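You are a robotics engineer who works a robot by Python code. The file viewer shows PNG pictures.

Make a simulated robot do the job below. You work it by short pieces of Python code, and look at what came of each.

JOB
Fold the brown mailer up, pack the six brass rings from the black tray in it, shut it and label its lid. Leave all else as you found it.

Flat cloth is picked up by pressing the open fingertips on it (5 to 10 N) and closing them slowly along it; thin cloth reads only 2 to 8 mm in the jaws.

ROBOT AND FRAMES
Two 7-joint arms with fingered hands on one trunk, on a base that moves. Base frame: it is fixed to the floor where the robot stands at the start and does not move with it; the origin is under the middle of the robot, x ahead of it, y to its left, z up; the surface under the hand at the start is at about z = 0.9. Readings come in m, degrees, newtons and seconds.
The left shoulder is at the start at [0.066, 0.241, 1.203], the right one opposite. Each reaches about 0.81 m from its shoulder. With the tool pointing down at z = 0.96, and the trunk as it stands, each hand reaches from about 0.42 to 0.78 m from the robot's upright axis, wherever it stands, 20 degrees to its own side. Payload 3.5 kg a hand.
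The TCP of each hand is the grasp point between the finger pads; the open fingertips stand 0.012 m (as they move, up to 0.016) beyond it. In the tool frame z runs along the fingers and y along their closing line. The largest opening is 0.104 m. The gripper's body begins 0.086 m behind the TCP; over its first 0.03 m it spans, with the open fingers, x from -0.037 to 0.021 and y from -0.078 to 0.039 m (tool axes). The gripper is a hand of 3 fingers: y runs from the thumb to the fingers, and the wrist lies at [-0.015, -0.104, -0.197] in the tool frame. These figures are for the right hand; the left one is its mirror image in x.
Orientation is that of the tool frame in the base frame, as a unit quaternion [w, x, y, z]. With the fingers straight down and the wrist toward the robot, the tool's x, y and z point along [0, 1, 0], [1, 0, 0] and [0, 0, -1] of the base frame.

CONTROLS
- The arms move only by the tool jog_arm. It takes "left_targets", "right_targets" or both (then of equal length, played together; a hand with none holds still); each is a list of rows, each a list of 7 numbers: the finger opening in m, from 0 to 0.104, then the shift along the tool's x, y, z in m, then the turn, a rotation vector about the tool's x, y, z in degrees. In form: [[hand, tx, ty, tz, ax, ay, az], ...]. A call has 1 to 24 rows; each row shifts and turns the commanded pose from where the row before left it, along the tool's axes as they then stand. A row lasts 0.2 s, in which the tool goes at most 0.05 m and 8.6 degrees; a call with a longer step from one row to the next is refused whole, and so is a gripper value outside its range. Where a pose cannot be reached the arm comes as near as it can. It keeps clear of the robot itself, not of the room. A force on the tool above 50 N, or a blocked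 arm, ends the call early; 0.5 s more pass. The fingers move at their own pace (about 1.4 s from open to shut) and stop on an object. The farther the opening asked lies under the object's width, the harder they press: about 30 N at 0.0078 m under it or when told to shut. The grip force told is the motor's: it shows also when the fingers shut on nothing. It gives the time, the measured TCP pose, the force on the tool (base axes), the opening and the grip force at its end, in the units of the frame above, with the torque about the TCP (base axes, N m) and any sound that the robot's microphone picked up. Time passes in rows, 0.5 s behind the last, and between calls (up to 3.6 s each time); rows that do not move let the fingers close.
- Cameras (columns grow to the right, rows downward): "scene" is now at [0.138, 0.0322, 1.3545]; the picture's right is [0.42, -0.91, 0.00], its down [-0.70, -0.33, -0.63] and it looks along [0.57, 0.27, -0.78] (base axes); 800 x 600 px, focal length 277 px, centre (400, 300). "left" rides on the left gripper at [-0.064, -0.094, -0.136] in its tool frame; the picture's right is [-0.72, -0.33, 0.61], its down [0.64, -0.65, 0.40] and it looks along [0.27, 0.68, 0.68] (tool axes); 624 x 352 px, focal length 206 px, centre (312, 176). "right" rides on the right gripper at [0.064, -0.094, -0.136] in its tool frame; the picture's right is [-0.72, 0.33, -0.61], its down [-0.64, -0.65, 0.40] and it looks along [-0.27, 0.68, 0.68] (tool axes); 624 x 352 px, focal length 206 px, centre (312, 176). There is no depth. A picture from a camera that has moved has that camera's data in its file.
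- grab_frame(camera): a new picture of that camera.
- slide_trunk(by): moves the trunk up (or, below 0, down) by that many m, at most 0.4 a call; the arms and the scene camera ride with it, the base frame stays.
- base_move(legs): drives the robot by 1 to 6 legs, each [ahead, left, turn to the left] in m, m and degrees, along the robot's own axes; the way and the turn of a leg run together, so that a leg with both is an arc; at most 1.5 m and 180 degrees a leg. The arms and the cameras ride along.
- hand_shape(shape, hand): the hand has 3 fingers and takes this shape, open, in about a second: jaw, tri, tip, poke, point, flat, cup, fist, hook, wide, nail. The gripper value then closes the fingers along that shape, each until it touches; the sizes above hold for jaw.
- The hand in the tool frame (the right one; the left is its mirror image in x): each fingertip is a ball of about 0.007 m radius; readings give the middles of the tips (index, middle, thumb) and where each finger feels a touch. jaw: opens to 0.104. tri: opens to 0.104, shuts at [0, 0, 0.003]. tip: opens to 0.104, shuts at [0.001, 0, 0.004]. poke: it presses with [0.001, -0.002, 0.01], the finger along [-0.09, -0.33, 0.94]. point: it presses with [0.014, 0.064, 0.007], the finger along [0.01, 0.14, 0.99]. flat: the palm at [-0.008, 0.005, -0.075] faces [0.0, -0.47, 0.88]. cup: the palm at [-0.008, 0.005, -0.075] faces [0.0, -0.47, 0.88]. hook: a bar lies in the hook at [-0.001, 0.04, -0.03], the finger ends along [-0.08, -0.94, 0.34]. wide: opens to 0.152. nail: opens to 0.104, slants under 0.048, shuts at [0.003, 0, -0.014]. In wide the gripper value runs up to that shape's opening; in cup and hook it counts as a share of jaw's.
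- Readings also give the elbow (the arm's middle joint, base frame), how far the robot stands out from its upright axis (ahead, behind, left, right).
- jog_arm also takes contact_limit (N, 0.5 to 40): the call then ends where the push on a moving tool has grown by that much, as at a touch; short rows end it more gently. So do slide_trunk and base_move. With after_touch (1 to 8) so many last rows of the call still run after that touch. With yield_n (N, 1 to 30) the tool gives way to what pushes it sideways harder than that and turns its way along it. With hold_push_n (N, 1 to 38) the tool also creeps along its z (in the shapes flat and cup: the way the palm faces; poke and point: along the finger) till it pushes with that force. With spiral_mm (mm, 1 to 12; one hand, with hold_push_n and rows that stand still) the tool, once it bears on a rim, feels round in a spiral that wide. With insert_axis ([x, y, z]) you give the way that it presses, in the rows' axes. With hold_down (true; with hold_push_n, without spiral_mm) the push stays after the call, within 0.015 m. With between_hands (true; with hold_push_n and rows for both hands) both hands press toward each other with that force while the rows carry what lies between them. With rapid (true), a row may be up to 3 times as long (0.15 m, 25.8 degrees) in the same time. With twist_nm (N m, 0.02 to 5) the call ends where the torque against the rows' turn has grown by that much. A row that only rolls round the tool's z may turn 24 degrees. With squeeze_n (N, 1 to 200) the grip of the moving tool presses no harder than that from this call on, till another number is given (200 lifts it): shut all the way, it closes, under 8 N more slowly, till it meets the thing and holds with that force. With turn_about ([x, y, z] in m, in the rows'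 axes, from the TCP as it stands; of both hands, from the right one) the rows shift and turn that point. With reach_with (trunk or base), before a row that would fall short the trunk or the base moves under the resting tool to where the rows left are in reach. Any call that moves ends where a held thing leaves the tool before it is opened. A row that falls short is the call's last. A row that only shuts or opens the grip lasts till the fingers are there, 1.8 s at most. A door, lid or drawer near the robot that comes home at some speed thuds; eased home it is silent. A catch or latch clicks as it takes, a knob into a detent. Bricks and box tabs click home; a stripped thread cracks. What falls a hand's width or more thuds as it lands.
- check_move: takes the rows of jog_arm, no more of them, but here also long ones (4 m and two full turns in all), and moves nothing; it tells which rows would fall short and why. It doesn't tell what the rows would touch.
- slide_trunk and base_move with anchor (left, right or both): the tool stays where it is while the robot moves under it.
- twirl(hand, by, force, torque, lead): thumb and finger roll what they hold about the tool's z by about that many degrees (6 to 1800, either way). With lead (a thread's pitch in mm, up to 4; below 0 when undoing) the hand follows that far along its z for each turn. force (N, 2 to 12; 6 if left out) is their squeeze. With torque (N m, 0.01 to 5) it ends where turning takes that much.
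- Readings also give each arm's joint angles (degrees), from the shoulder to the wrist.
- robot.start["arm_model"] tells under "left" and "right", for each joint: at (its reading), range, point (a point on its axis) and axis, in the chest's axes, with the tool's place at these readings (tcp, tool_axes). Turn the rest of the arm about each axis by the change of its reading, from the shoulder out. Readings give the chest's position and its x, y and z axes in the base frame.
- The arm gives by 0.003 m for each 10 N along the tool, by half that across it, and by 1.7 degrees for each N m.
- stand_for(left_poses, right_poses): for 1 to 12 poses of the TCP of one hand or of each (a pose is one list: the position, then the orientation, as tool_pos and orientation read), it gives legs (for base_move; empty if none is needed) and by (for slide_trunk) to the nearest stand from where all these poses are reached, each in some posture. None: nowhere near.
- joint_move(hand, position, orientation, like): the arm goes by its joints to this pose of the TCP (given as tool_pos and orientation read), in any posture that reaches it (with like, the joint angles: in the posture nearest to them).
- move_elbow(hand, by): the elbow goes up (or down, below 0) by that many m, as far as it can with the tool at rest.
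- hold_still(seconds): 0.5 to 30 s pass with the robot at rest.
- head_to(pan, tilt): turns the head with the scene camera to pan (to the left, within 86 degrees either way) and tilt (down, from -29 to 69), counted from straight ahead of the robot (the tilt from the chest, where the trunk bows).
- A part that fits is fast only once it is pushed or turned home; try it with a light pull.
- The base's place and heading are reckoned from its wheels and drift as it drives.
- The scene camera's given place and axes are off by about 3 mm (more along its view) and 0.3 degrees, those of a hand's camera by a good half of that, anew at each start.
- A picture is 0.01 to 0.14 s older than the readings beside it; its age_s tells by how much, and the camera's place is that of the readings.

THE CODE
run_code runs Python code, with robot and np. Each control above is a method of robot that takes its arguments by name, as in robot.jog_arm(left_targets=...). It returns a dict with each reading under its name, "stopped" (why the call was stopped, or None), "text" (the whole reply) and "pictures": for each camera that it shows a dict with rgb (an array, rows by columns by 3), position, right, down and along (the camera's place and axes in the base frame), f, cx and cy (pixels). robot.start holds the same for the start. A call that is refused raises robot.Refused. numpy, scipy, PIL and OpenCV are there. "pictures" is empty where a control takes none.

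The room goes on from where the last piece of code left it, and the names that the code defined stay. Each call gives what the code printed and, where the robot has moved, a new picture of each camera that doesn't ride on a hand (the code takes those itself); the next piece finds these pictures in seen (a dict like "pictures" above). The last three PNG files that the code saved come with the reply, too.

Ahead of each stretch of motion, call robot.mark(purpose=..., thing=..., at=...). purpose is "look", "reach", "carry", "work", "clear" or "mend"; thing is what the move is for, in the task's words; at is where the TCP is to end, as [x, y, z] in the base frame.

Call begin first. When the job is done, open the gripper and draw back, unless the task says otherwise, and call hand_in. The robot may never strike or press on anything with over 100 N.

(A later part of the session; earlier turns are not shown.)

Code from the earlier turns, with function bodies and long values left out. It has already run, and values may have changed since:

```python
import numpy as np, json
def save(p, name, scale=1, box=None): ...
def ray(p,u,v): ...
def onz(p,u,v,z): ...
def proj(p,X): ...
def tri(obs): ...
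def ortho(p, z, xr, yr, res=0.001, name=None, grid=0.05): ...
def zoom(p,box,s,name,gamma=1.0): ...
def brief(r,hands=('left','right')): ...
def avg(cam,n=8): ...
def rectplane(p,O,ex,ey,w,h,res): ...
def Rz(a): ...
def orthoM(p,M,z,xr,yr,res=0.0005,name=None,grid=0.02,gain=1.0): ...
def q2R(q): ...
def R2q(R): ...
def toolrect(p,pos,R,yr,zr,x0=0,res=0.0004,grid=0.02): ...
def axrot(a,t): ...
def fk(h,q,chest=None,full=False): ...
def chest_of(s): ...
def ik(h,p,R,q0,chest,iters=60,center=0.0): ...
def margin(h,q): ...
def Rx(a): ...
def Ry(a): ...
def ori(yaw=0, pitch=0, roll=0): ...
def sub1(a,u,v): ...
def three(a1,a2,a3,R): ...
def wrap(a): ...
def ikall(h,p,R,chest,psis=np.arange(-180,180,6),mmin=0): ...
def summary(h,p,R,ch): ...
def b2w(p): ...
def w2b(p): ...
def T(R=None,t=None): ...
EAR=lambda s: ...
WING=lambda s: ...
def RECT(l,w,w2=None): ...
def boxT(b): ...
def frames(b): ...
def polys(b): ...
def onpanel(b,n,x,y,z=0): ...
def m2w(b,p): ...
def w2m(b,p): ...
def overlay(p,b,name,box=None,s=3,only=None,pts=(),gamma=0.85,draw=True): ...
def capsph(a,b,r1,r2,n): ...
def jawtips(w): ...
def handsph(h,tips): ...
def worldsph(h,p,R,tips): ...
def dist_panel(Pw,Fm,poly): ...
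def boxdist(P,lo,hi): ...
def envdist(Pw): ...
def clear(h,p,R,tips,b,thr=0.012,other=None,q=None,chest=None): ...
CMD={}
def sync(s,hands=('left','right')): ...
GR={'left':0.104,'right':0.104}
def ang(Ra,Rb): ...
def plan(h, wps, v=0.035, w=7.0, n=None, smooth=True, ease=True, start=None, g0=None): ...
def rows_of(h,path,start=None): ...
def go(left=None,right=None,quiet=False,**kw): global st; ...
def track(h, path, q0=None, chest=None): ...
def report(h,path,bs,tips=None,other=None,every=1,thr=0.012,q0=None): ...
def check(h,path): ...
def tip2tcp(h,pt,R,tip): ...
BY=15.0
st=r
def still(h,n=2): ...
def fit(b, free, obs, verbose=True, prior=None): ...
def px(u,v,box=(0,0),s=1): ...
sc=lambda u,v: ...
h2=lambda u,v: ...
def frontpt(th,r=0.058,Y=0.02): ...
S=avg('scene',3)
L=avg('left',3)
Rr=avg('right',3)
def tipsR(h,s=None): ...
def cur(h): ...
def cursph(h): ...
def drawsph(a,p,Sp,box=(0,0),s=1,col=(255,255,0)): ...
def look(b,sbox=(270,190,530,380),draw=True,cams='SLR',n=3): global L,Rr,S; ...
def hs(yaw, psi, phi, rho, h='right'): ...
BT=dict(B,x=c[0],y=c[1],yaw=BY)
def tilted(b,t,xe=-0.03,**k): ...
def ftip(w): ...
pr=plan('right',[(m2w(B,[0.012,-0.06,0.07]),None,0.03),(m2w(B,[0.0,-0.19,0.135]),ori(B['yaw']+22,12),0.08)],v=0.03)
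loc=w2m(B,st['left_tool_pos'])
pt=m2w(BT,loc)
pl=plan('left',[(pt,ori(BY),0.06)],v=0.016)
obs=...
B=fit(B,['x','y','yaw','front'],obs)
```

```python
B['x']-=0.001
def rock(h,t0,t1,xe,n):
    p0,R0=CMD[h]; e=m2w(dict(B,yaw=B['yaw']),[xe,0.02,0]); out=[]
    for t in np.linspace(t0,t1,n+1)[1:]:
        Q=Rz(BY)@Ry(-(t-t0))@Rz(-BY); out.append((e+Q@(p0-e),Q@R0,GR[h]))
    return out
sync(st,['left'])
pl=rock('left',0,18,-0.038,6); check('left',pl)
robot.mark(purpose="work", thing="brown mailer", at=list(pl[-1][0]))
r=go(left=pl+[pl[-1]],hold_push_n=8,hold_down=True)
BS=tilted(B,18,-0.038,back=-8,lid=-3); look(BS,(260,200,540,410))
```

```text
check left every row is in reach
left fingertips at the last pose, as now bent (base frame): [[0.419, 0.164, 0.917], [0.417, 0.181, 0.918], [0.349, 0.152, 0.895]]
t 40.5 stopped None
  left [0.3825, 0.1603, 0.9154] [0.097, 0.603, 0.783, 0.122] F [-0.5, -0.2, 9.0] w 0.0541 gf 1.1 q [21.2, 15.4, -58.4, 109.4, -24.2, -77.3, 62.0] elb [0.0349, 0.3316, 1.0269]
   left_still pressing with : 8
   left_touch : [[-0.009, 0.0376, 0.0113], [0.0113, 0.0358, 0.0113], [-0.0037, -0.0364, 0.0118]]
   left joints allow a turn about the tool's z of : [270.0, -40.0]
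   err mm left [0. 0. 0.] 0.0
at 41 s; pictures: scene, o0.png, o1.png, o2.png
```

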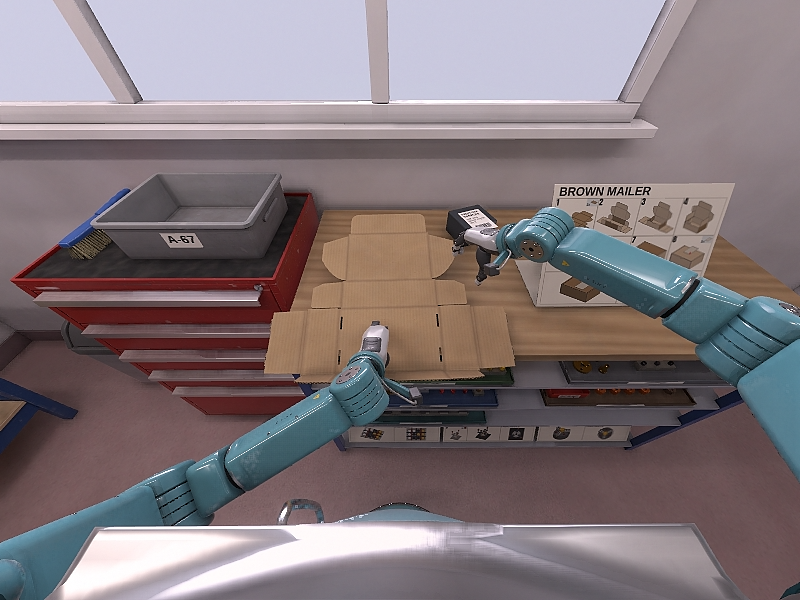

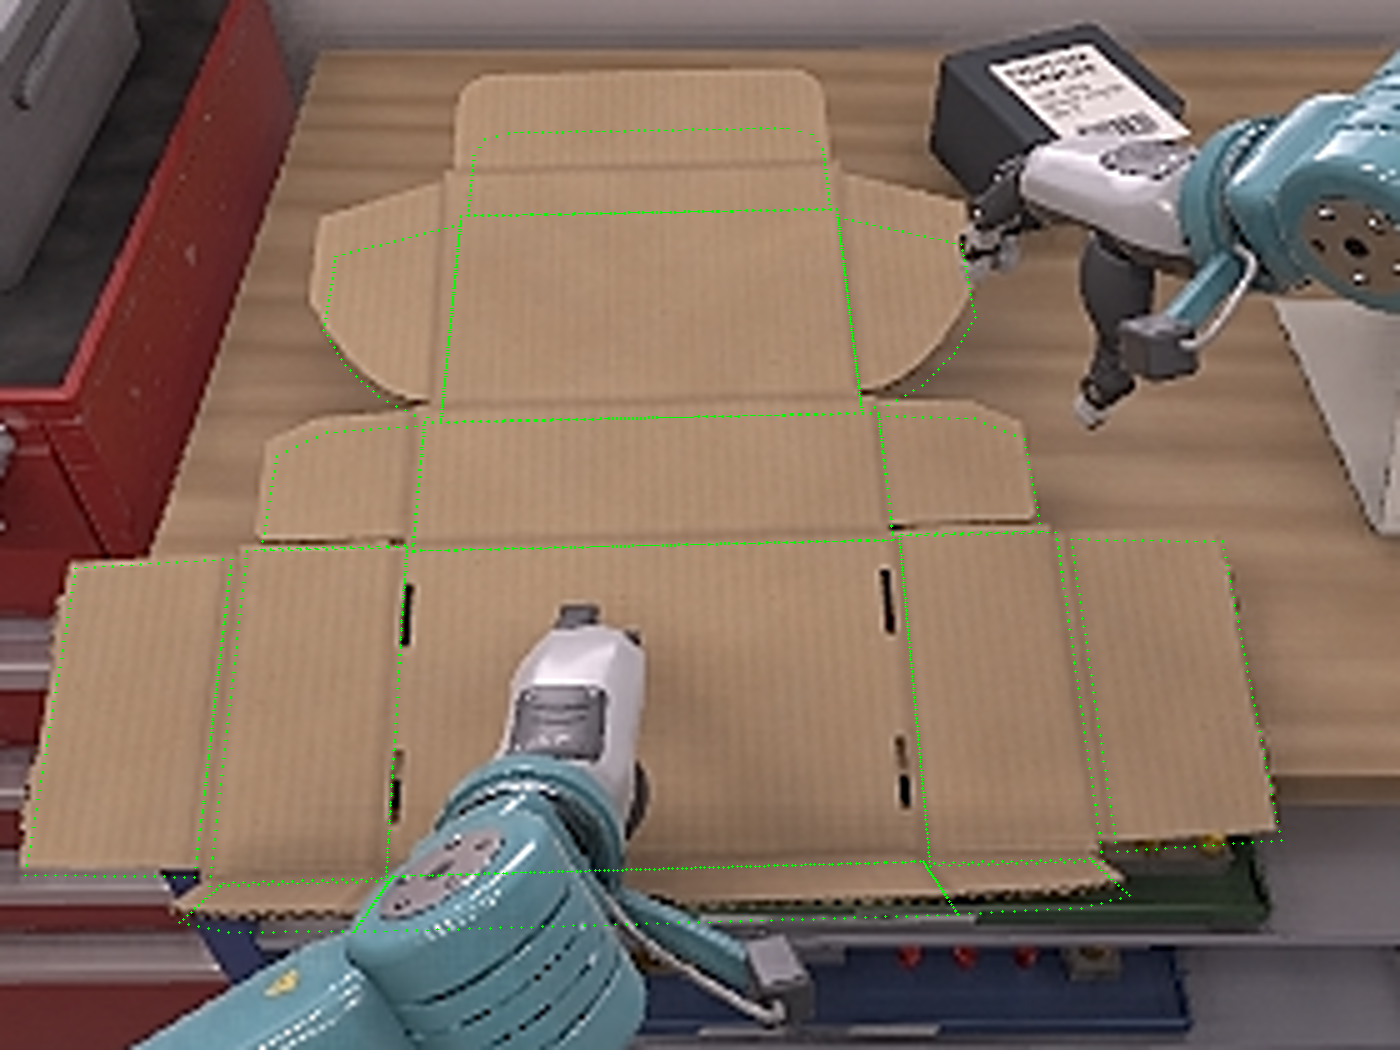

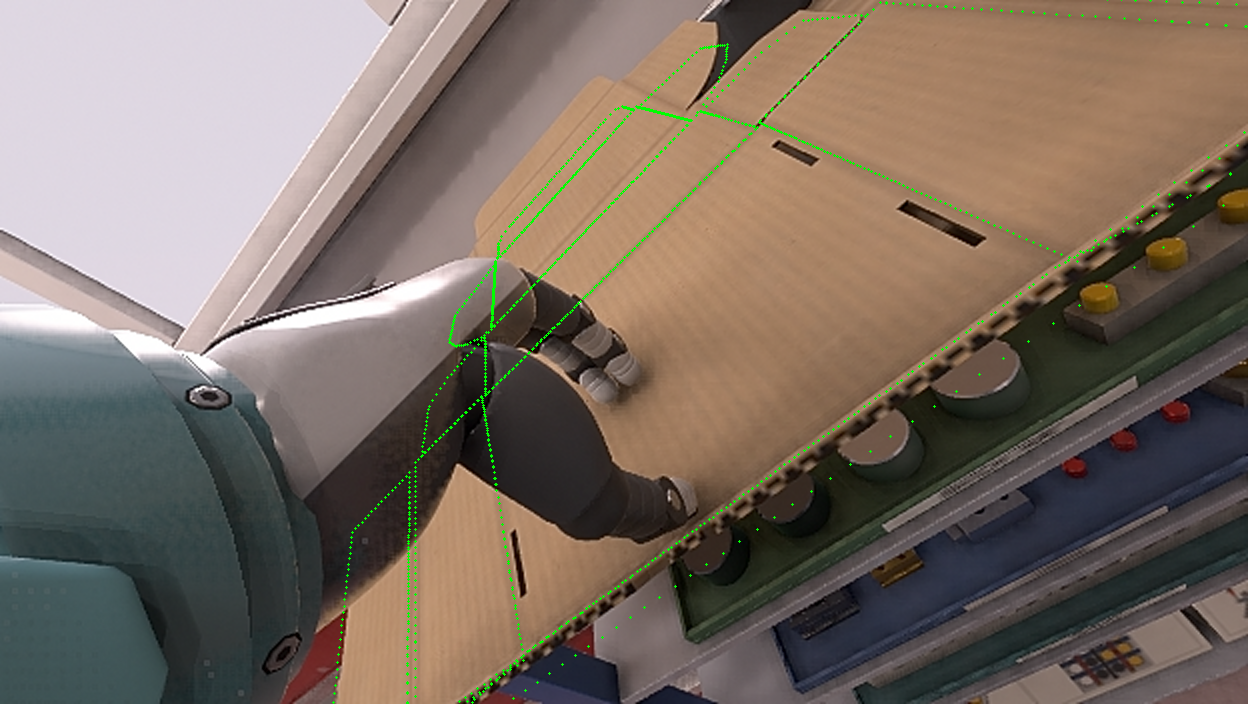

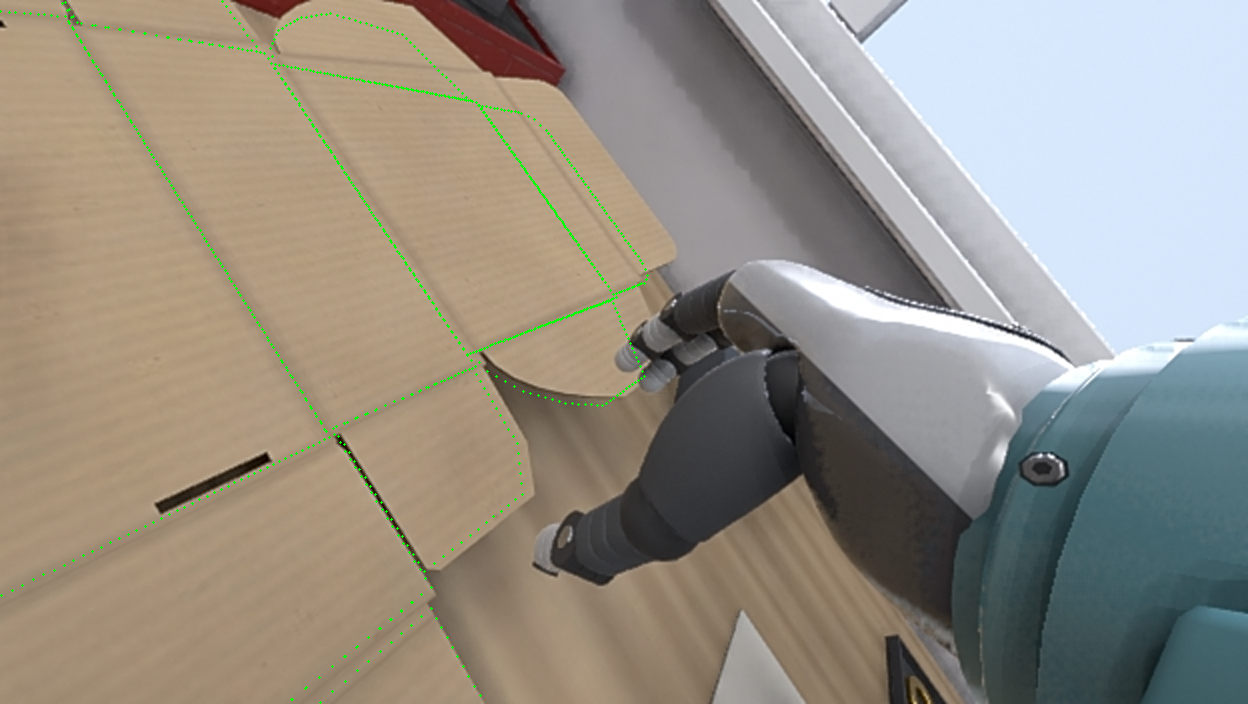

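```python
sc=lambda u,v:px(u,v,(260,200),5)
obs=[(Rr,'lid',(0.002,-0.110),h2(482,353)),(Rr,'eBR',(0.074,0.003),h2(428,571)),(Rr,'eBR',(0.074,0.058),h2(534,494)),(Rr,'lid',(0.153,0.110),h2(492,73)),(Rr,'lid',(0.153,-0.110),h2(641,274)),(Rr,'base',(0.025,-0.115),h2(158,508)),(Rr,'base',(0.057,-0.115),h2(268,458)),
(L,'lid',(0.002,-0.110),h2(688,106)),(L,'wR',(0.069,0.066),h2(716,23)),(L,'wR',(0.069,0.122),h2(686,20)),(L,'base',(-0.057,-0.115),h2(980,241)),(L,'base',(0.057,-0.115),h2(777,144))]
BS=fit(BS,['x','y','z','yaw','back','lid'],obs); BS['front']=72
ch=chest_of(st)
Ri=hs(BS['yaw'],80,8,50); w=0.07
pin=tip2tcp('right',onpanel(BS,'lid',0.036,-0.112,-0.024),Ri,ftip(w))
ppre=pin-Ri[:,2]*0.085
for nm,p in (('pre',ppre),('mid',(ppre+pin)/2),('in',pin)): print(nm,np.round(p,3),summary('right',p,Ri,ch),clear('right',p,Ri,jawtips(w),BS,0.015))
cands=[x for x in ikall('right',ppre,Ri,ch,np.arange(40,100,10),10)]
q0=np.array(st['right_joint angles']); print(q0)
for ps,sol,m in cands:
    if sol[5]>0: continue
    tr=[fk('right',q0+(sol-q0)*t,ch) for t in np.linspace(0,1,11)]
    print(ps,np.round(sol),int(m),'len',round(sum(np.linalg.norm(a[0]-b[0]) for a,b in zip(tr,tr[1:])),3),'turn',round(sum(ang(a[1],b[1]) for a,b in zip(tr,tr[1:]))),[clear('right',p,R,jawtips(0.08),BS,q=q0+(sol-q0)*t,chest=ch) for (p,R),t in zip(tr,np.linspace(0,1,11))])
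print('direct',np.linalg.norm(ppre-CMD['right'][0]),ang(Ri,CMD['right'][1]))
```

```text
{'x': 0.4292, 'y': 0.1508, 'z': 0.9117, 'yaw': 16.5, 'back': -0.7, 'lid': -1.7} res [[-2.1, -2.0], [-0.2, 1.3], [-2.4, 0.2], [-0.4, -0.2], [-0.6, 2.5], [1.8, -1.7], [0.6, -1.6], [-1.2, 1.2], [0.7, -1.2], [0.1, -1.1], [1.1, -0.0], [0.2, -0.4]]
pre [0.626 0.011 0.991]  | q6+ psi -30..138 best 54 m51 [  52   29  -44   53  -83   48 -115] | q6- psi -30..138 best 54 m51 [ 52  29 -44  53  97 -48  65] []
mid [0.622 0.053 0.985]  | q6+ psi -30..138 best 60 m49 [  55   27  -54   51  -79   42 -112] | q6- psi -30..138 best 60 m49 [ 55  27 -54  51 101 -42  68] ['fing-wR:4']
in [0.617 0.095 0.979]  | q6+ psi -30..138 best 72 m46 [  61   24  -70   48  -68   34 -113] | q6- psi -30..138 best 72 m46 [ 61  24 -70  48 112 -34  67] ['fing-eBR:12', 'palm-eBR:7', 'fing-lid:12', 'fing-wR:-3', 'palm-wR:13']
[  67.3   39.2  -70.4   86.1 -129.3   45.4 -154.3]
40 [ 48.  24. -29.  53.  85. -55.  65.] 47 len 0.775 turn 474 [[], [], [], [], [], [], [], [], [], [], []]
50 [ 50.  28. -40.  53.  93. -50.  65.] 50 len 0.727 turn 474 [[], [], [], [], [], [], [], [], [], [], []]
60 [ 54.  31. -50.  53. 103. -46.  64.] 50 len 0.683 turn 474 [[], [], [], [], [], [], [], [], [], [], []]
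70 [ 58.  33. -62.  53. 113. -41.  62.] 50 len 0.646 turn 474 [[], [], [], [], [], [], [], [], [], [], []]
80 [ 63.  35. -73.  53. 125. -37.  59.] 39 len 0.616 turn 474 [[], [], [], [], [], [], [], [], [], [], []]
90 [ 68.  36. -85.  53. 138. -34.  54.] 25 len 0.597 turn 474 [[], [], [], [], [], [], [], [], [], [], []]
direct 0.040796694182169274 113.60090865184351
at 41 s; pictures: none, as the robot has not moved
```

```python
sync(st,['right'])
pr=plan('right',[(ppre+[0,0,0.004],Ri,0.07),(pin,Ri,0.07)],v=0.03,w=8)
qs=report('right',pr,BS,every=2,thr=0.015,other=cursph('left')); check('right',pr)
# lifting arc with the base level
BL_=dict(B,x=BS['x']+0.002,y=BS['y']+0.0005,yaw=BS['yaw'],front=75)
def lidpose(th,b=None):
    b=dict(b or BL_,back=th,lid=np.interp(th,[15,45],[0,5]))
    psi=np.interp(th,[20,90,125],[80,86,88]); rho=np.interp(th,[20,60,90,125],[50,22,5,-10]); w=np.interp(th,[20,90,125],[0.07,0.06,0.05])
    R=hs(b['yaw'],psi,8,rho); t=jawtips(w); n=frames(b)['lid'][:3,2]
    tip=max(t[:2],key=lambda x:(R@x)@n)
    c=onpanel(b,'lid',0.036,-0.110,-0.009)
    p=c-R@t[:2].mean(0); p=p-n*((R@(tip-t[:2].mean(0)))@n)
    return (p,R,w),b
ths=list(range(20,126,15)); arc=[lidpose(t) for t in ths]
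Lh=worldsph('left',m2w(BL_,[-0.034,0.021,0.014]),ori(BY,-2),jawtips(0.058))[0]
report('right',[a[0] for a in arc],[a[1] for a in arc],q0=qs[-1],other=Lh);
```

```text
0 ([68, 39, -70, 84, -126, 45, -153], 18) []
2 ([69, 38, -70, 78, -116, 44, -149], 22) []
4 ([69, 37, -70, 71, -106, 44, -146], 26) []
6 ([69, 36, -70, 66, -96, 43, -142], 30) []
8 ([68, 36, -69, 61, -86, 43, -138], 34) []
10 ([66, 35, -69, 57, -78, 42, -133], 39) []
12 ([64, 35, -68, 54, -70, 41, -127], 45) []
14 ([61, 35, -68, 53, -63, 40, -120], 51) []
16 ([61, 31, -70, 52, -63, 37, -116], 50) ['fing-wR:2']
18 ([63, 24, -73, 48, -64, 33, -113], 46) ['fing-eBR:12', 'palm-eBR:7', 'fing-lid:12', 'fing-wR:-3', 'palm-wR:13']
check right every row is in reach
right fingertips at the last pose, as now bent (base frame): [[0.65, 0.099, 0.946], [0.638, 0.096, 0.934], [0.585, 0.1, 1.014]]
0 ([61, 21, -70, 43, -63, 34, -118], 41) ['fing-lid:1', 'fing-wR:-10']
1 ([58, 28, -69, 58, -68, 26, -120], 51) ['fing-lid:1', 'fing-wR:-10']
2 ([54, 34, -67, 70, -68, 20, -128], 44) ['fing-lid:1', 'fing-wR:-8', 'palm-wR:10']
3 ([45, 36, -57, 78, -70, 18, -139], 32) ['fing-lid:1', 'fing-wR:-11', 'palm-wR:5']
4 ([34, 36, -45, 83, -71, 21, -153], 19) ['fing-lid:1', 'fing-wR:-10', 'palm-wR:-1']
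5 ([22, 29, -27, 87, -75, 30, -165], 6) ['fing-lid:1', 'fing-wR:-4', 'palm-wR:-4']
6 ([56, 48, -92, 88, -125, -26, -90], 38) ['fing-lid:1', 'fing-wR:1', 'palm-wR:-1']
7 ([51, 48, -91, 87, -130, -32, -95], 34) ['fing-lid:1', 'fing-wR:1', 'thumb-wR:9', 'palm-wR:1']
at 41 s; pictures: scene
```

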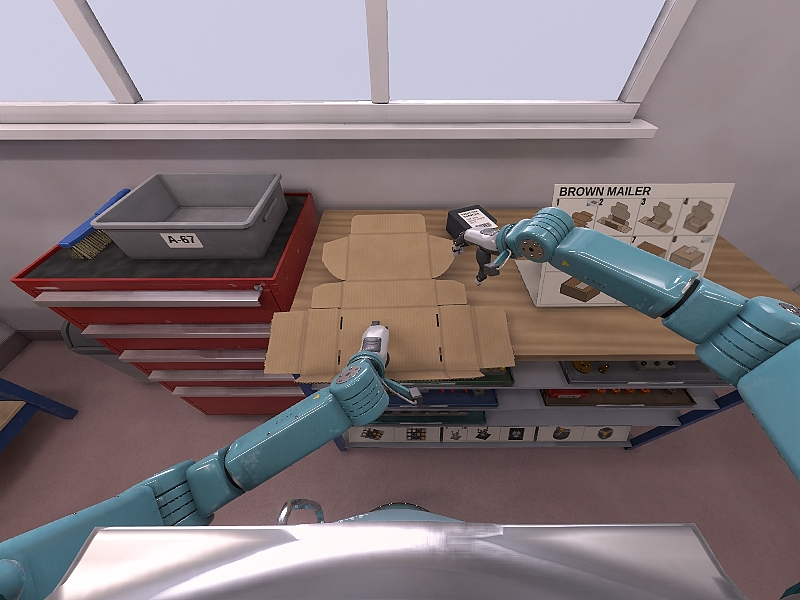

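```python
pin2=pin-[0,0,0.005]
pr=plan('right',[(ppre,Ri,0.07),(pin2,Ri,0.07)],v=0.03,w=8.3)
robot.mark(purpose="reach", thing="brown mailer", at=list(pin2))
r=go(right=pr)
look(BS,(260,200,540,410))
```

```text
t 44.5 stopped None
  right [0.6156, 0.0955, 0.9742] [-0.629, 0.694, 0.298, 0.188] F [0.5, 0.4, -0.3] w 0.0696 gf 0.1 q [55.2, 20.0, -52.8, 47.3, -83.7, 40.3, -110.9] elb [0.3235, -0.2314, 1.1335]
   left_still pressing with : 8
   left_touch : [[-0.0085, 0.0375, 0.0121], [0.0107, 0.0349, 0.0122], [-0.0044, -0.0373, 0.0121]]
   right joints allow a turn about the tool's z of : [20.0, -30.0]
   err mm right [-1.4  0.6 -0.1] 0.2
at 45 s; pictures: scene, o0.png, o1.png, o2.png
```

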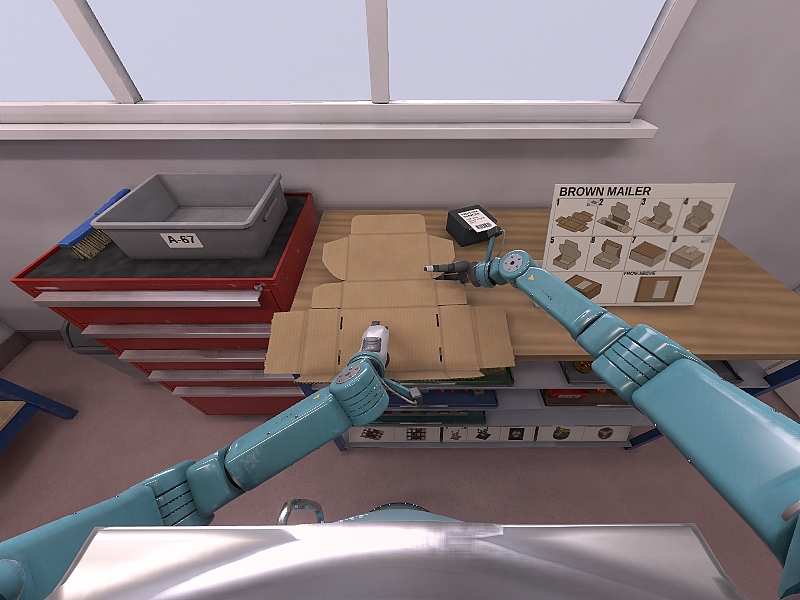

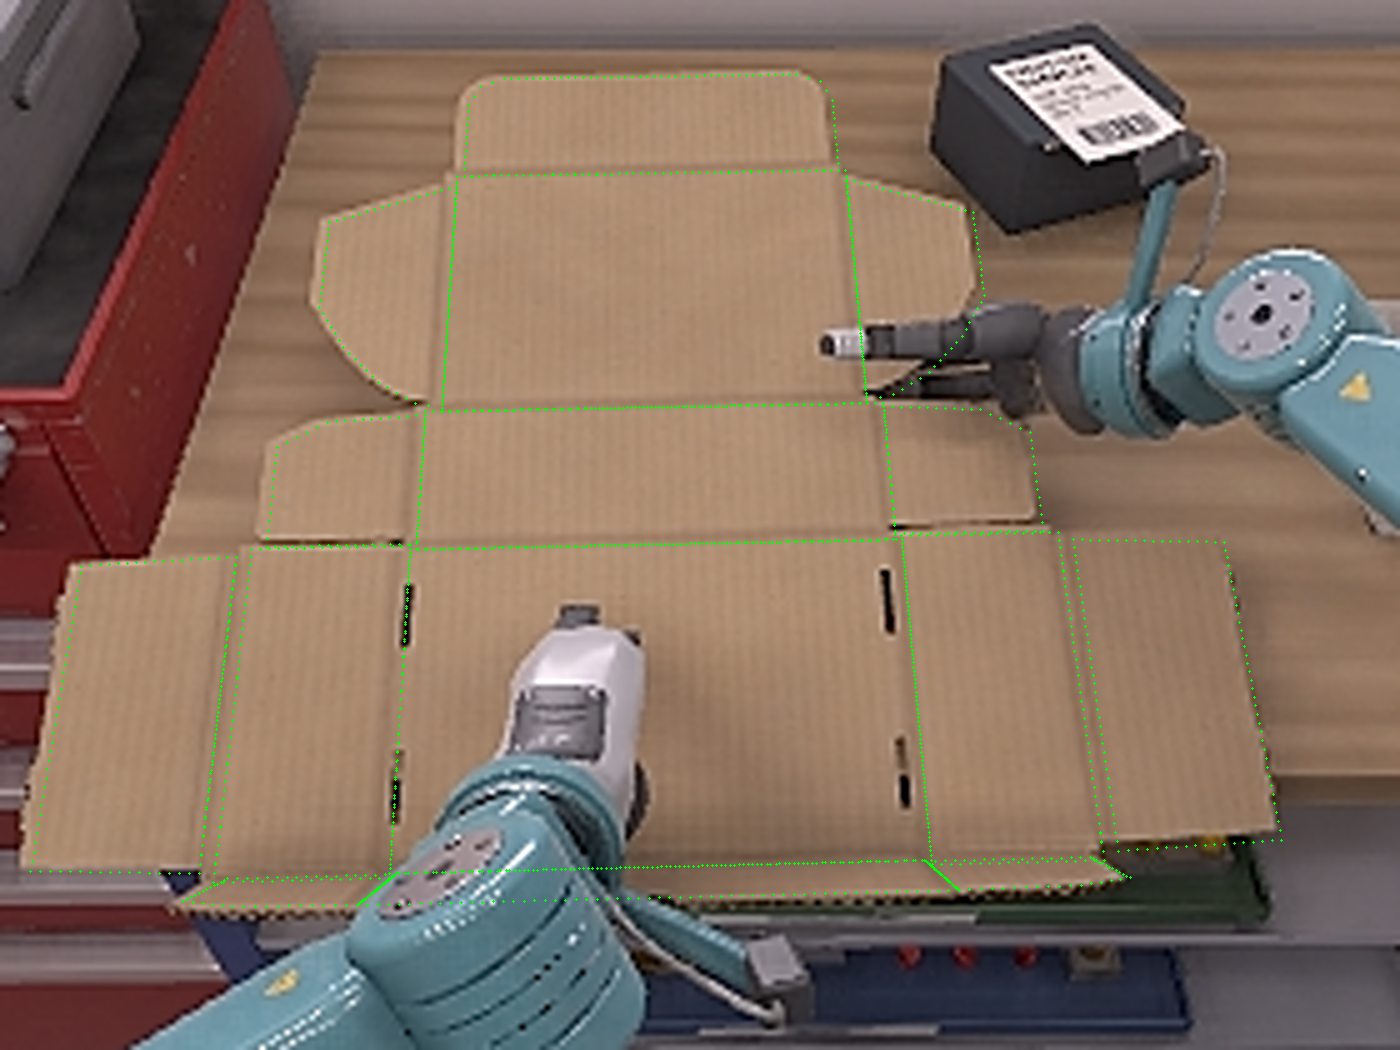

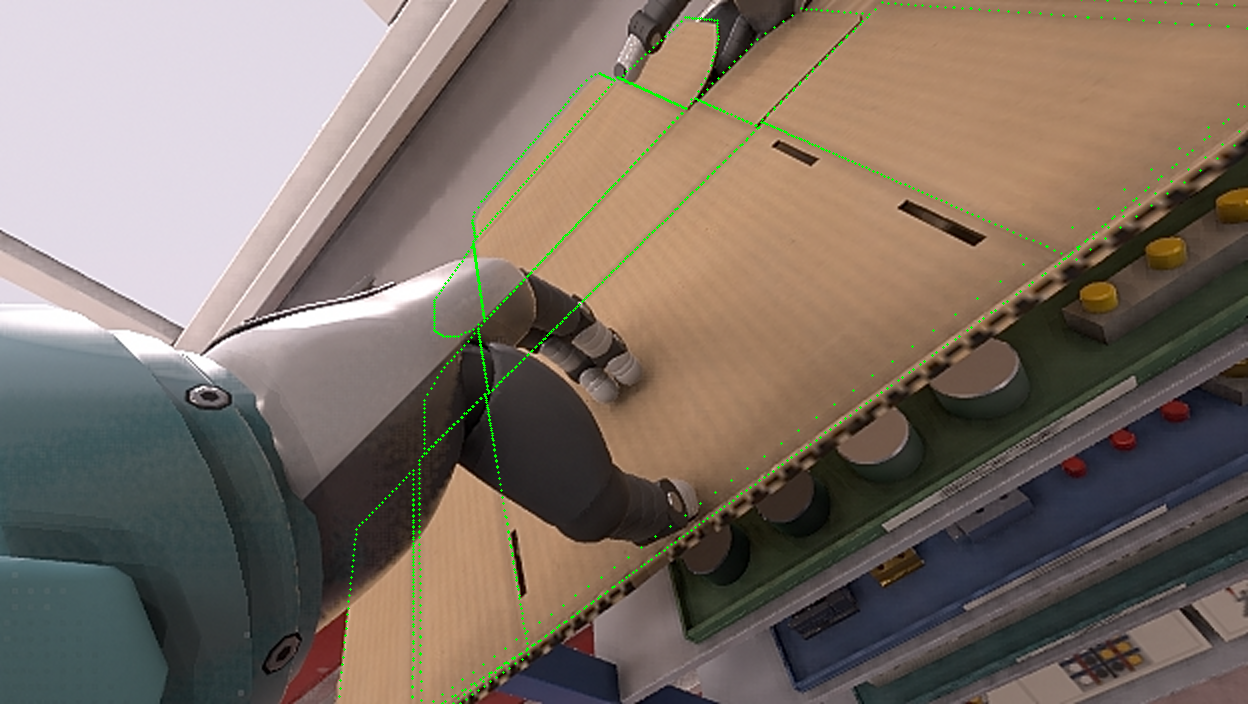

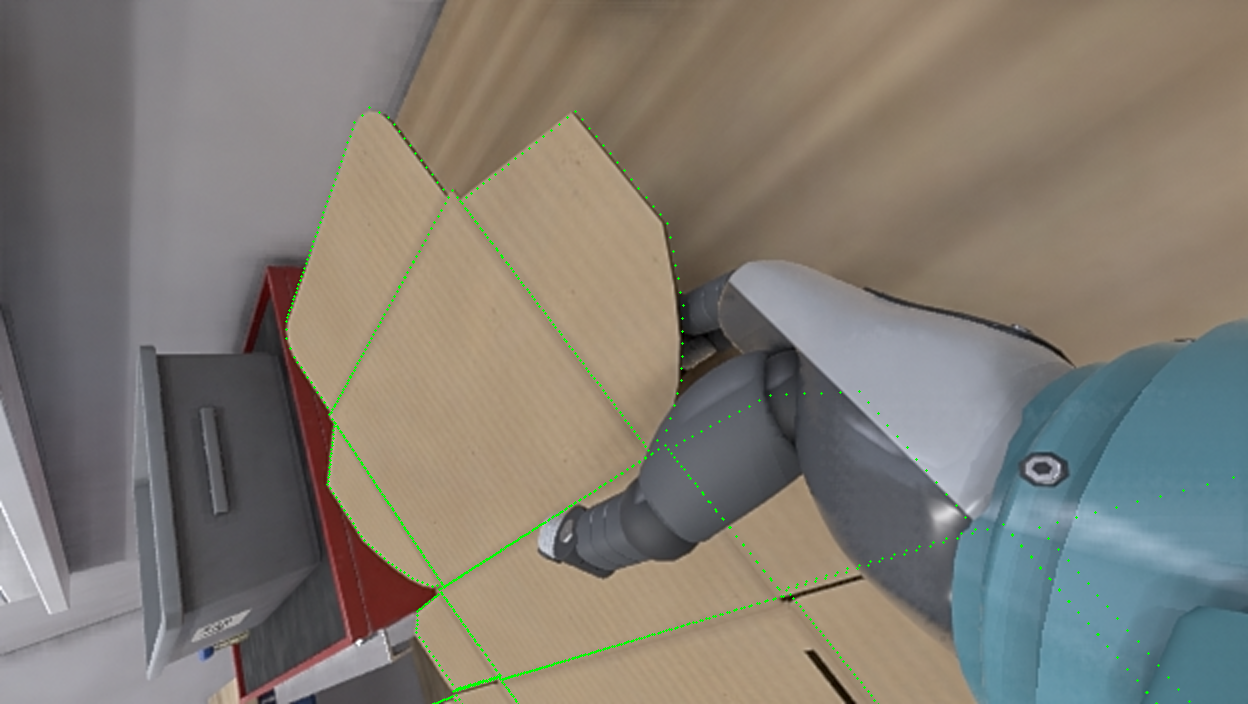

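```python
sync(st,['left'])
pl=rock('left',18,-3.5,-0.038,7)
robot.mark(purpose="work", thing="brown mailer", at=list(pl[-1][0]))
r=go(left=pl+[pl[-1]],hold_push_n=22,hold_down=True)
print(r['left_fingertips'],r['right_wrist_force'],r.get('right_touch'))
look(dict(BL_,back=27,lid=3),(260,200,540,410))
```

```text
t 46.8 stopped stopped in row 8 (left hand): the held thing left the tool; the commanded pose is now the measured one
  left [0.3939, 0.1618, 0.9187] [0.001, 0.608, 0.794, -0.011] F [-3.5, 0.4, 7.5] w 0.058 gf 0.1 q [29.1, 9.9, -49.6, 103.0, -1.3, -88.1, 50.9] elb [0.0785, 0.3174, 1.0395]
   left_touch : [[-0.0093, 0.0385, 0.0117], [0.0127, 0.036, 0.0106], None]
   right_touch : [[0.0124, 0.0356, -0.044], None, None]
   left joints allow a turn about the tool's z of : [160.0, -50.0]
   stopped in row 8 (left hand) : the held thing left the tool; the commanded pose is now the measured one
   err mm left [0. 0. 0.] 0.0
[[-0.0065, 0.0362, 0.0041], [0.0112, 0.0375, 0.004], [0.0003, -0.0379, 0.0026]] [1.0, 0.2, -1.7] [[0.0124, 0.0356, -0.044], None, None]
at 47 s; pictures: scene, o0.png, o1.png, o2.png
```

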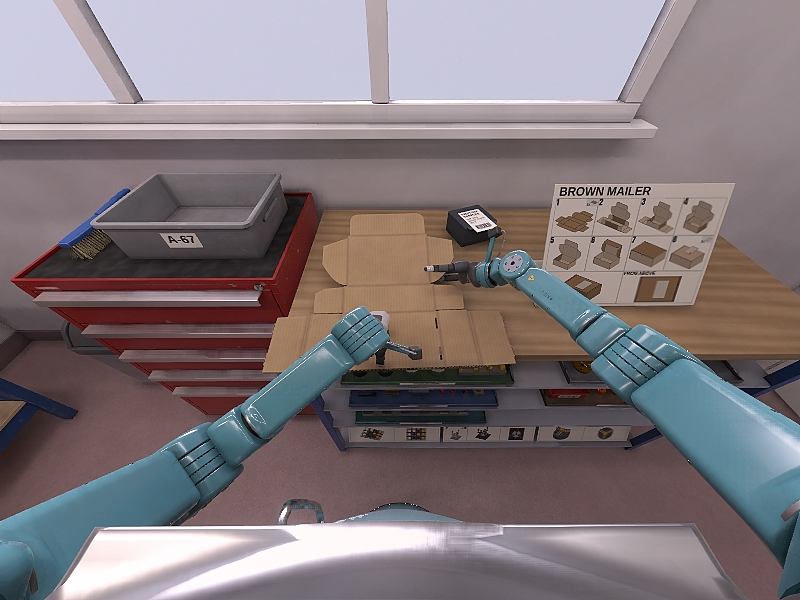

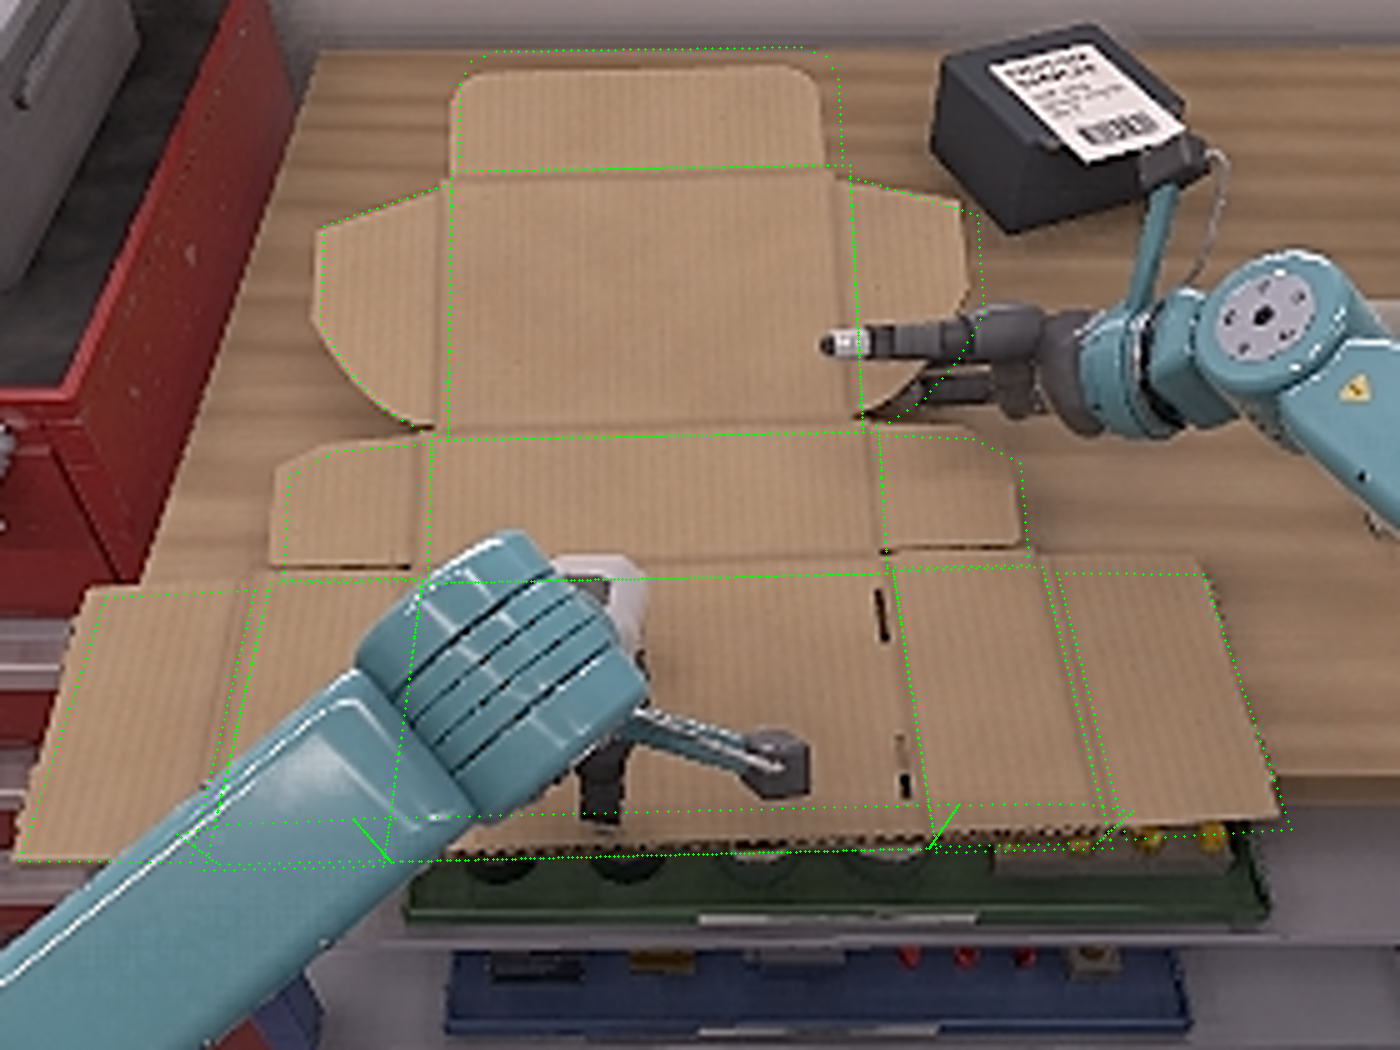

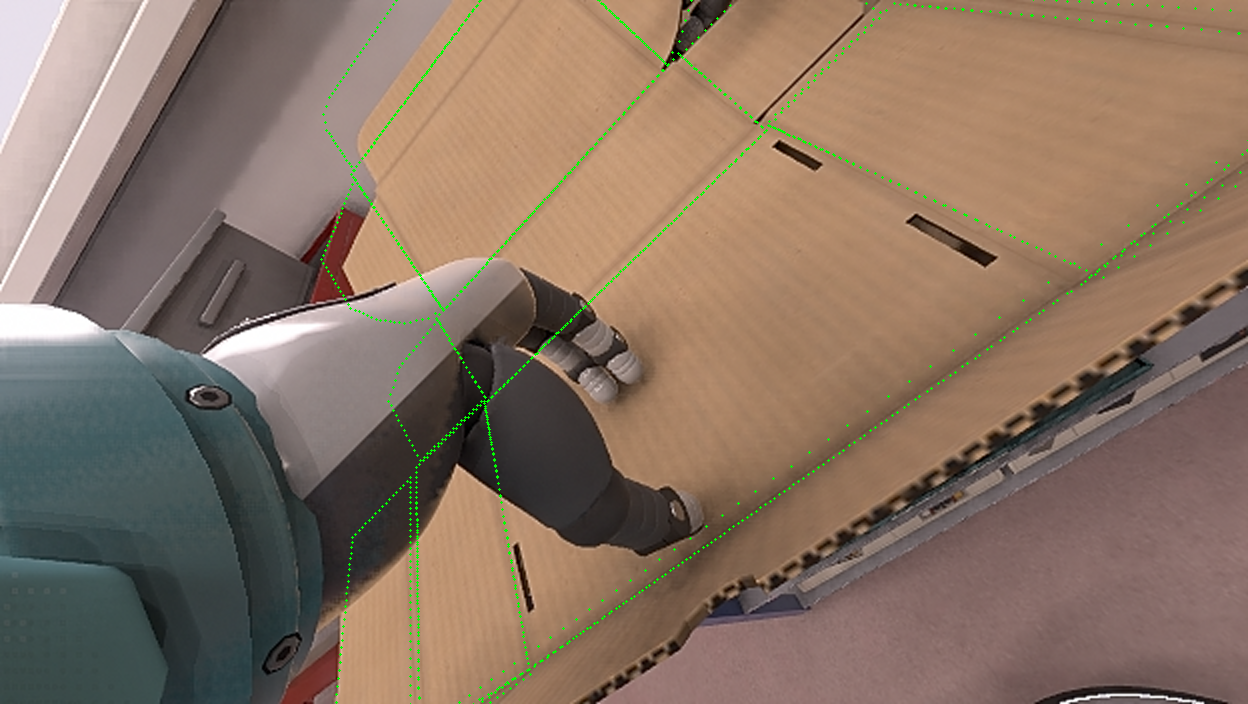

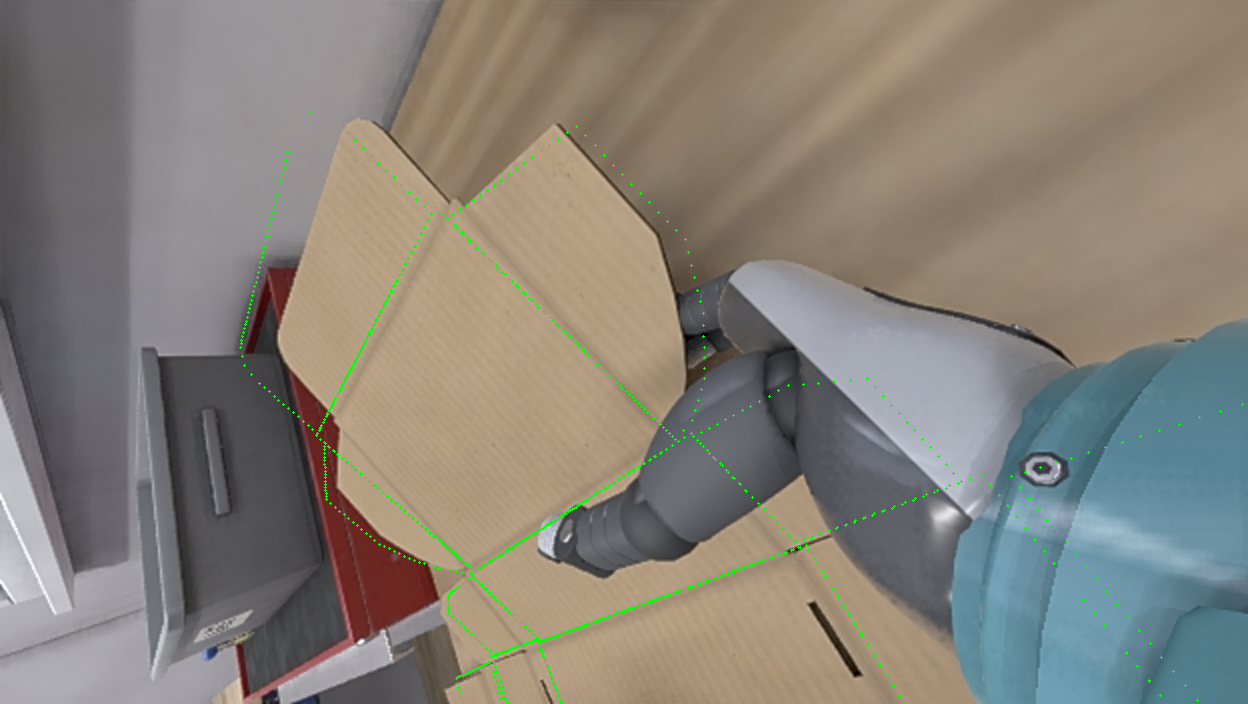

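```python
GR['left']=0.06
r=go(left=still('left',4),hold_push_n=24,hold_down=True)
print(r['left_fingertips'],r['right_wrist_force'],r.get('right_touch'))
look(dict(BL_,back=27,lid=-2),(260,200,540,410),cams='L')
```

```text
t 48.1 stopped None
  left [0.3972, 0.1621, 0.9143] [0.006, 0.608, 0.794, -0.005] F [-3.3, 1.4, 21.6] w 0.0602 gf 0.1 q [28.7, 9.8, -49.8, 102.2, -2.3, -86.7, 51.3] elb [0.0791, 0.3173, 1.0384]
   left_mean force : [-4.11, 0.43, 17.6]
   left_still pressing with : 24
   left_touch : [[-0.0104, 0.0431, 0.0112], [0.0123, 0.0336, 0.0113], [-0.0036, -0.0411, 0.0106]]
   right_mean force : [1.06, 0.16, -2.98]
   right_touch : [[0.0114, 0.036, -0.0447], None, None]
   left joints allow a turn about the tool's z of : [150.0, -50.0]
   err mm left [0. 0. 0.] 0.0
[[-0.0075, 0.0401, 0.0038], [0.0109, 0.035, 0.0033], [0.0003, -0.0379, 0.0026]] [0.8, -0.5, -3.5] [[0.0114, 0.036, -0.0447], None, None]
at 48 s; pictures: scene, o1.png
```

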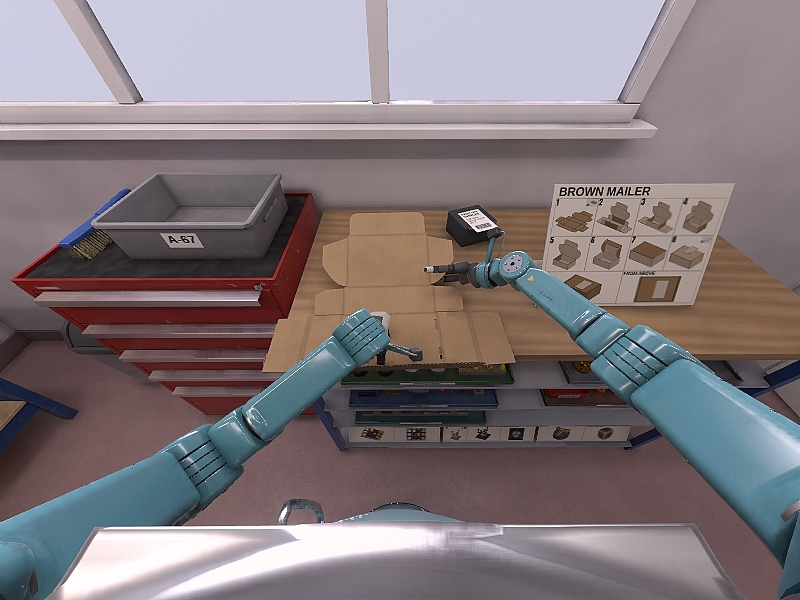

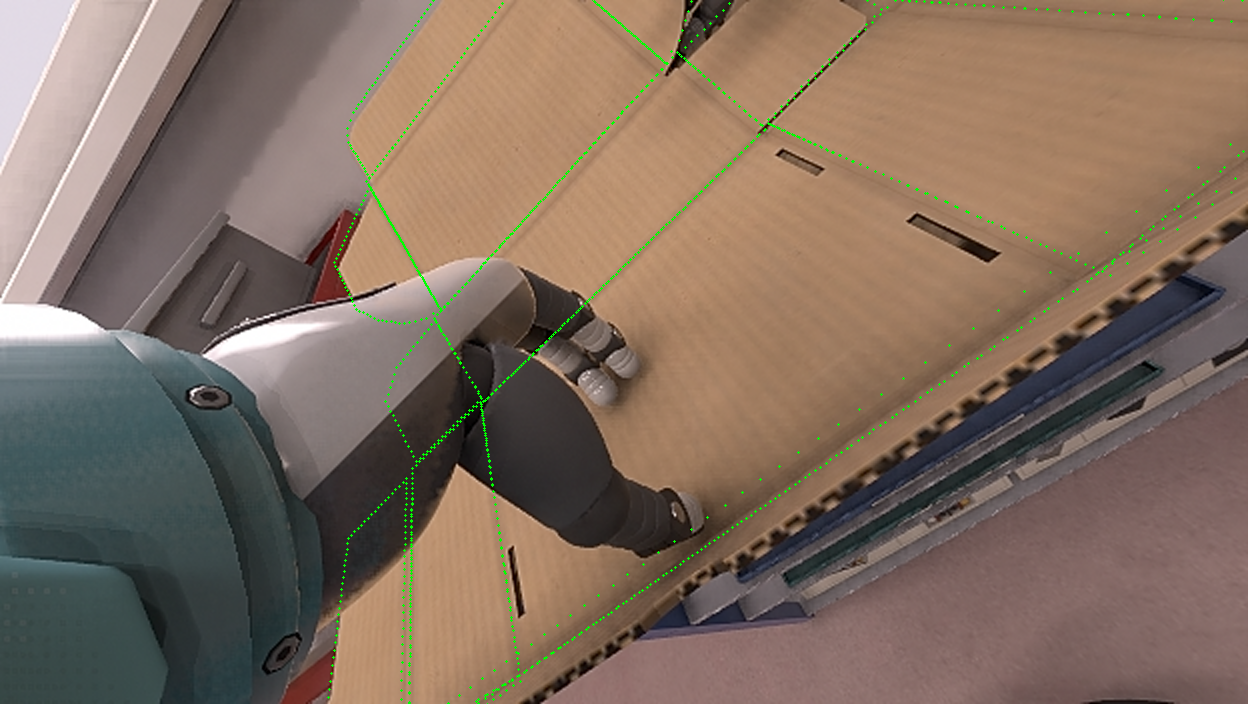

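```python
obs=[(L,'base',(-0.057,-0.115),h2(995,256)),(L,'base',(-0.025,-0.115),h2(914,218)),(L,'base',(0.025,-0.115),h2(819,171)),(L,'base',(0.057,-0.115),h2(781,152)),(L,'base',(0.025,0.115),h2(511,548)),(L,'eBR',(0,0.003),h2(760,133)),(L,'lid',(0.002,-0.110),h2(667,75))]
B=fit(dict(BL_,back=27,z=0.9028),['x','y','yaw','back'],obs); B.pop('z'); B['front']=66; BL_=B
ths=list(range(36,93,8)); arc=[lidpose(t)[0] for t in ths]
print(np.round(arc[0][0]-CMD['right'][0],4))
pr=plan('right',arc,v=0.014,w=5); check('right',pr)
robot.mark(purpose="work", thing="brown mailer", at=list(pr[-1][0]))
r=go(right=pr+[pr[-1]]*2); print(r['left_wrist_force'])
look(dict(B,back=92,lid=5),(260,170,540,400))
```

```text
{'x': 0.4281, 'y': 0.1543, 'yaw': 17.0, 'back': 21.8} res [[2.2, 1.3], [-0.0, -0.6], [1.1, 0.3], [-1.5, -0.7], [-9.4, -38.4], [-2.1, -0.9], [-2.5, 0.5]]
[-0.0195  0.0007  0.015 ]
check right every row is in reach
right fingertips at the last pose, as now bent (base frame): [[0.543, 0.075, 1.022], [0.542, 0.073, 1.005], [0.46, 0.055, 1.023]]
t 51.5 stopped None
  right [0.5017, 0.0595, 1.0206] [-0.528, 0.492, 0.572, 0.39] F [2.9, 0.3, -0.5] w 0.0599 gf 0.0 q [24.9, 31.2, -32.8, 86.2, -72.2, 26.5, -164.2] elb [0.2205, -0.3224, 1.066]
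   left_mean force : [-4.9, 0.52, 24.48]
   left_still pressing with : 24
   left_touch : [None, [0.0118, 0.0369, 0.0121], [-0.0034, -0.0434, 0.0118]]
   right_mean force : [1.94, -0.12, -0.99]
   right_touch : [[0.0107, 0.0248, -0.0658], [-0.0132, 0.032, 0.0036], None]
   right joints allow a turn about the tool's z of : [0.0, 0.0]
   err mm right [-1.8 -2.  -0.5] 0.3
[-4.6, 1.9, 23.7]
at 51 s; pictures: scene, o0.png, o1.png, o2.png
```

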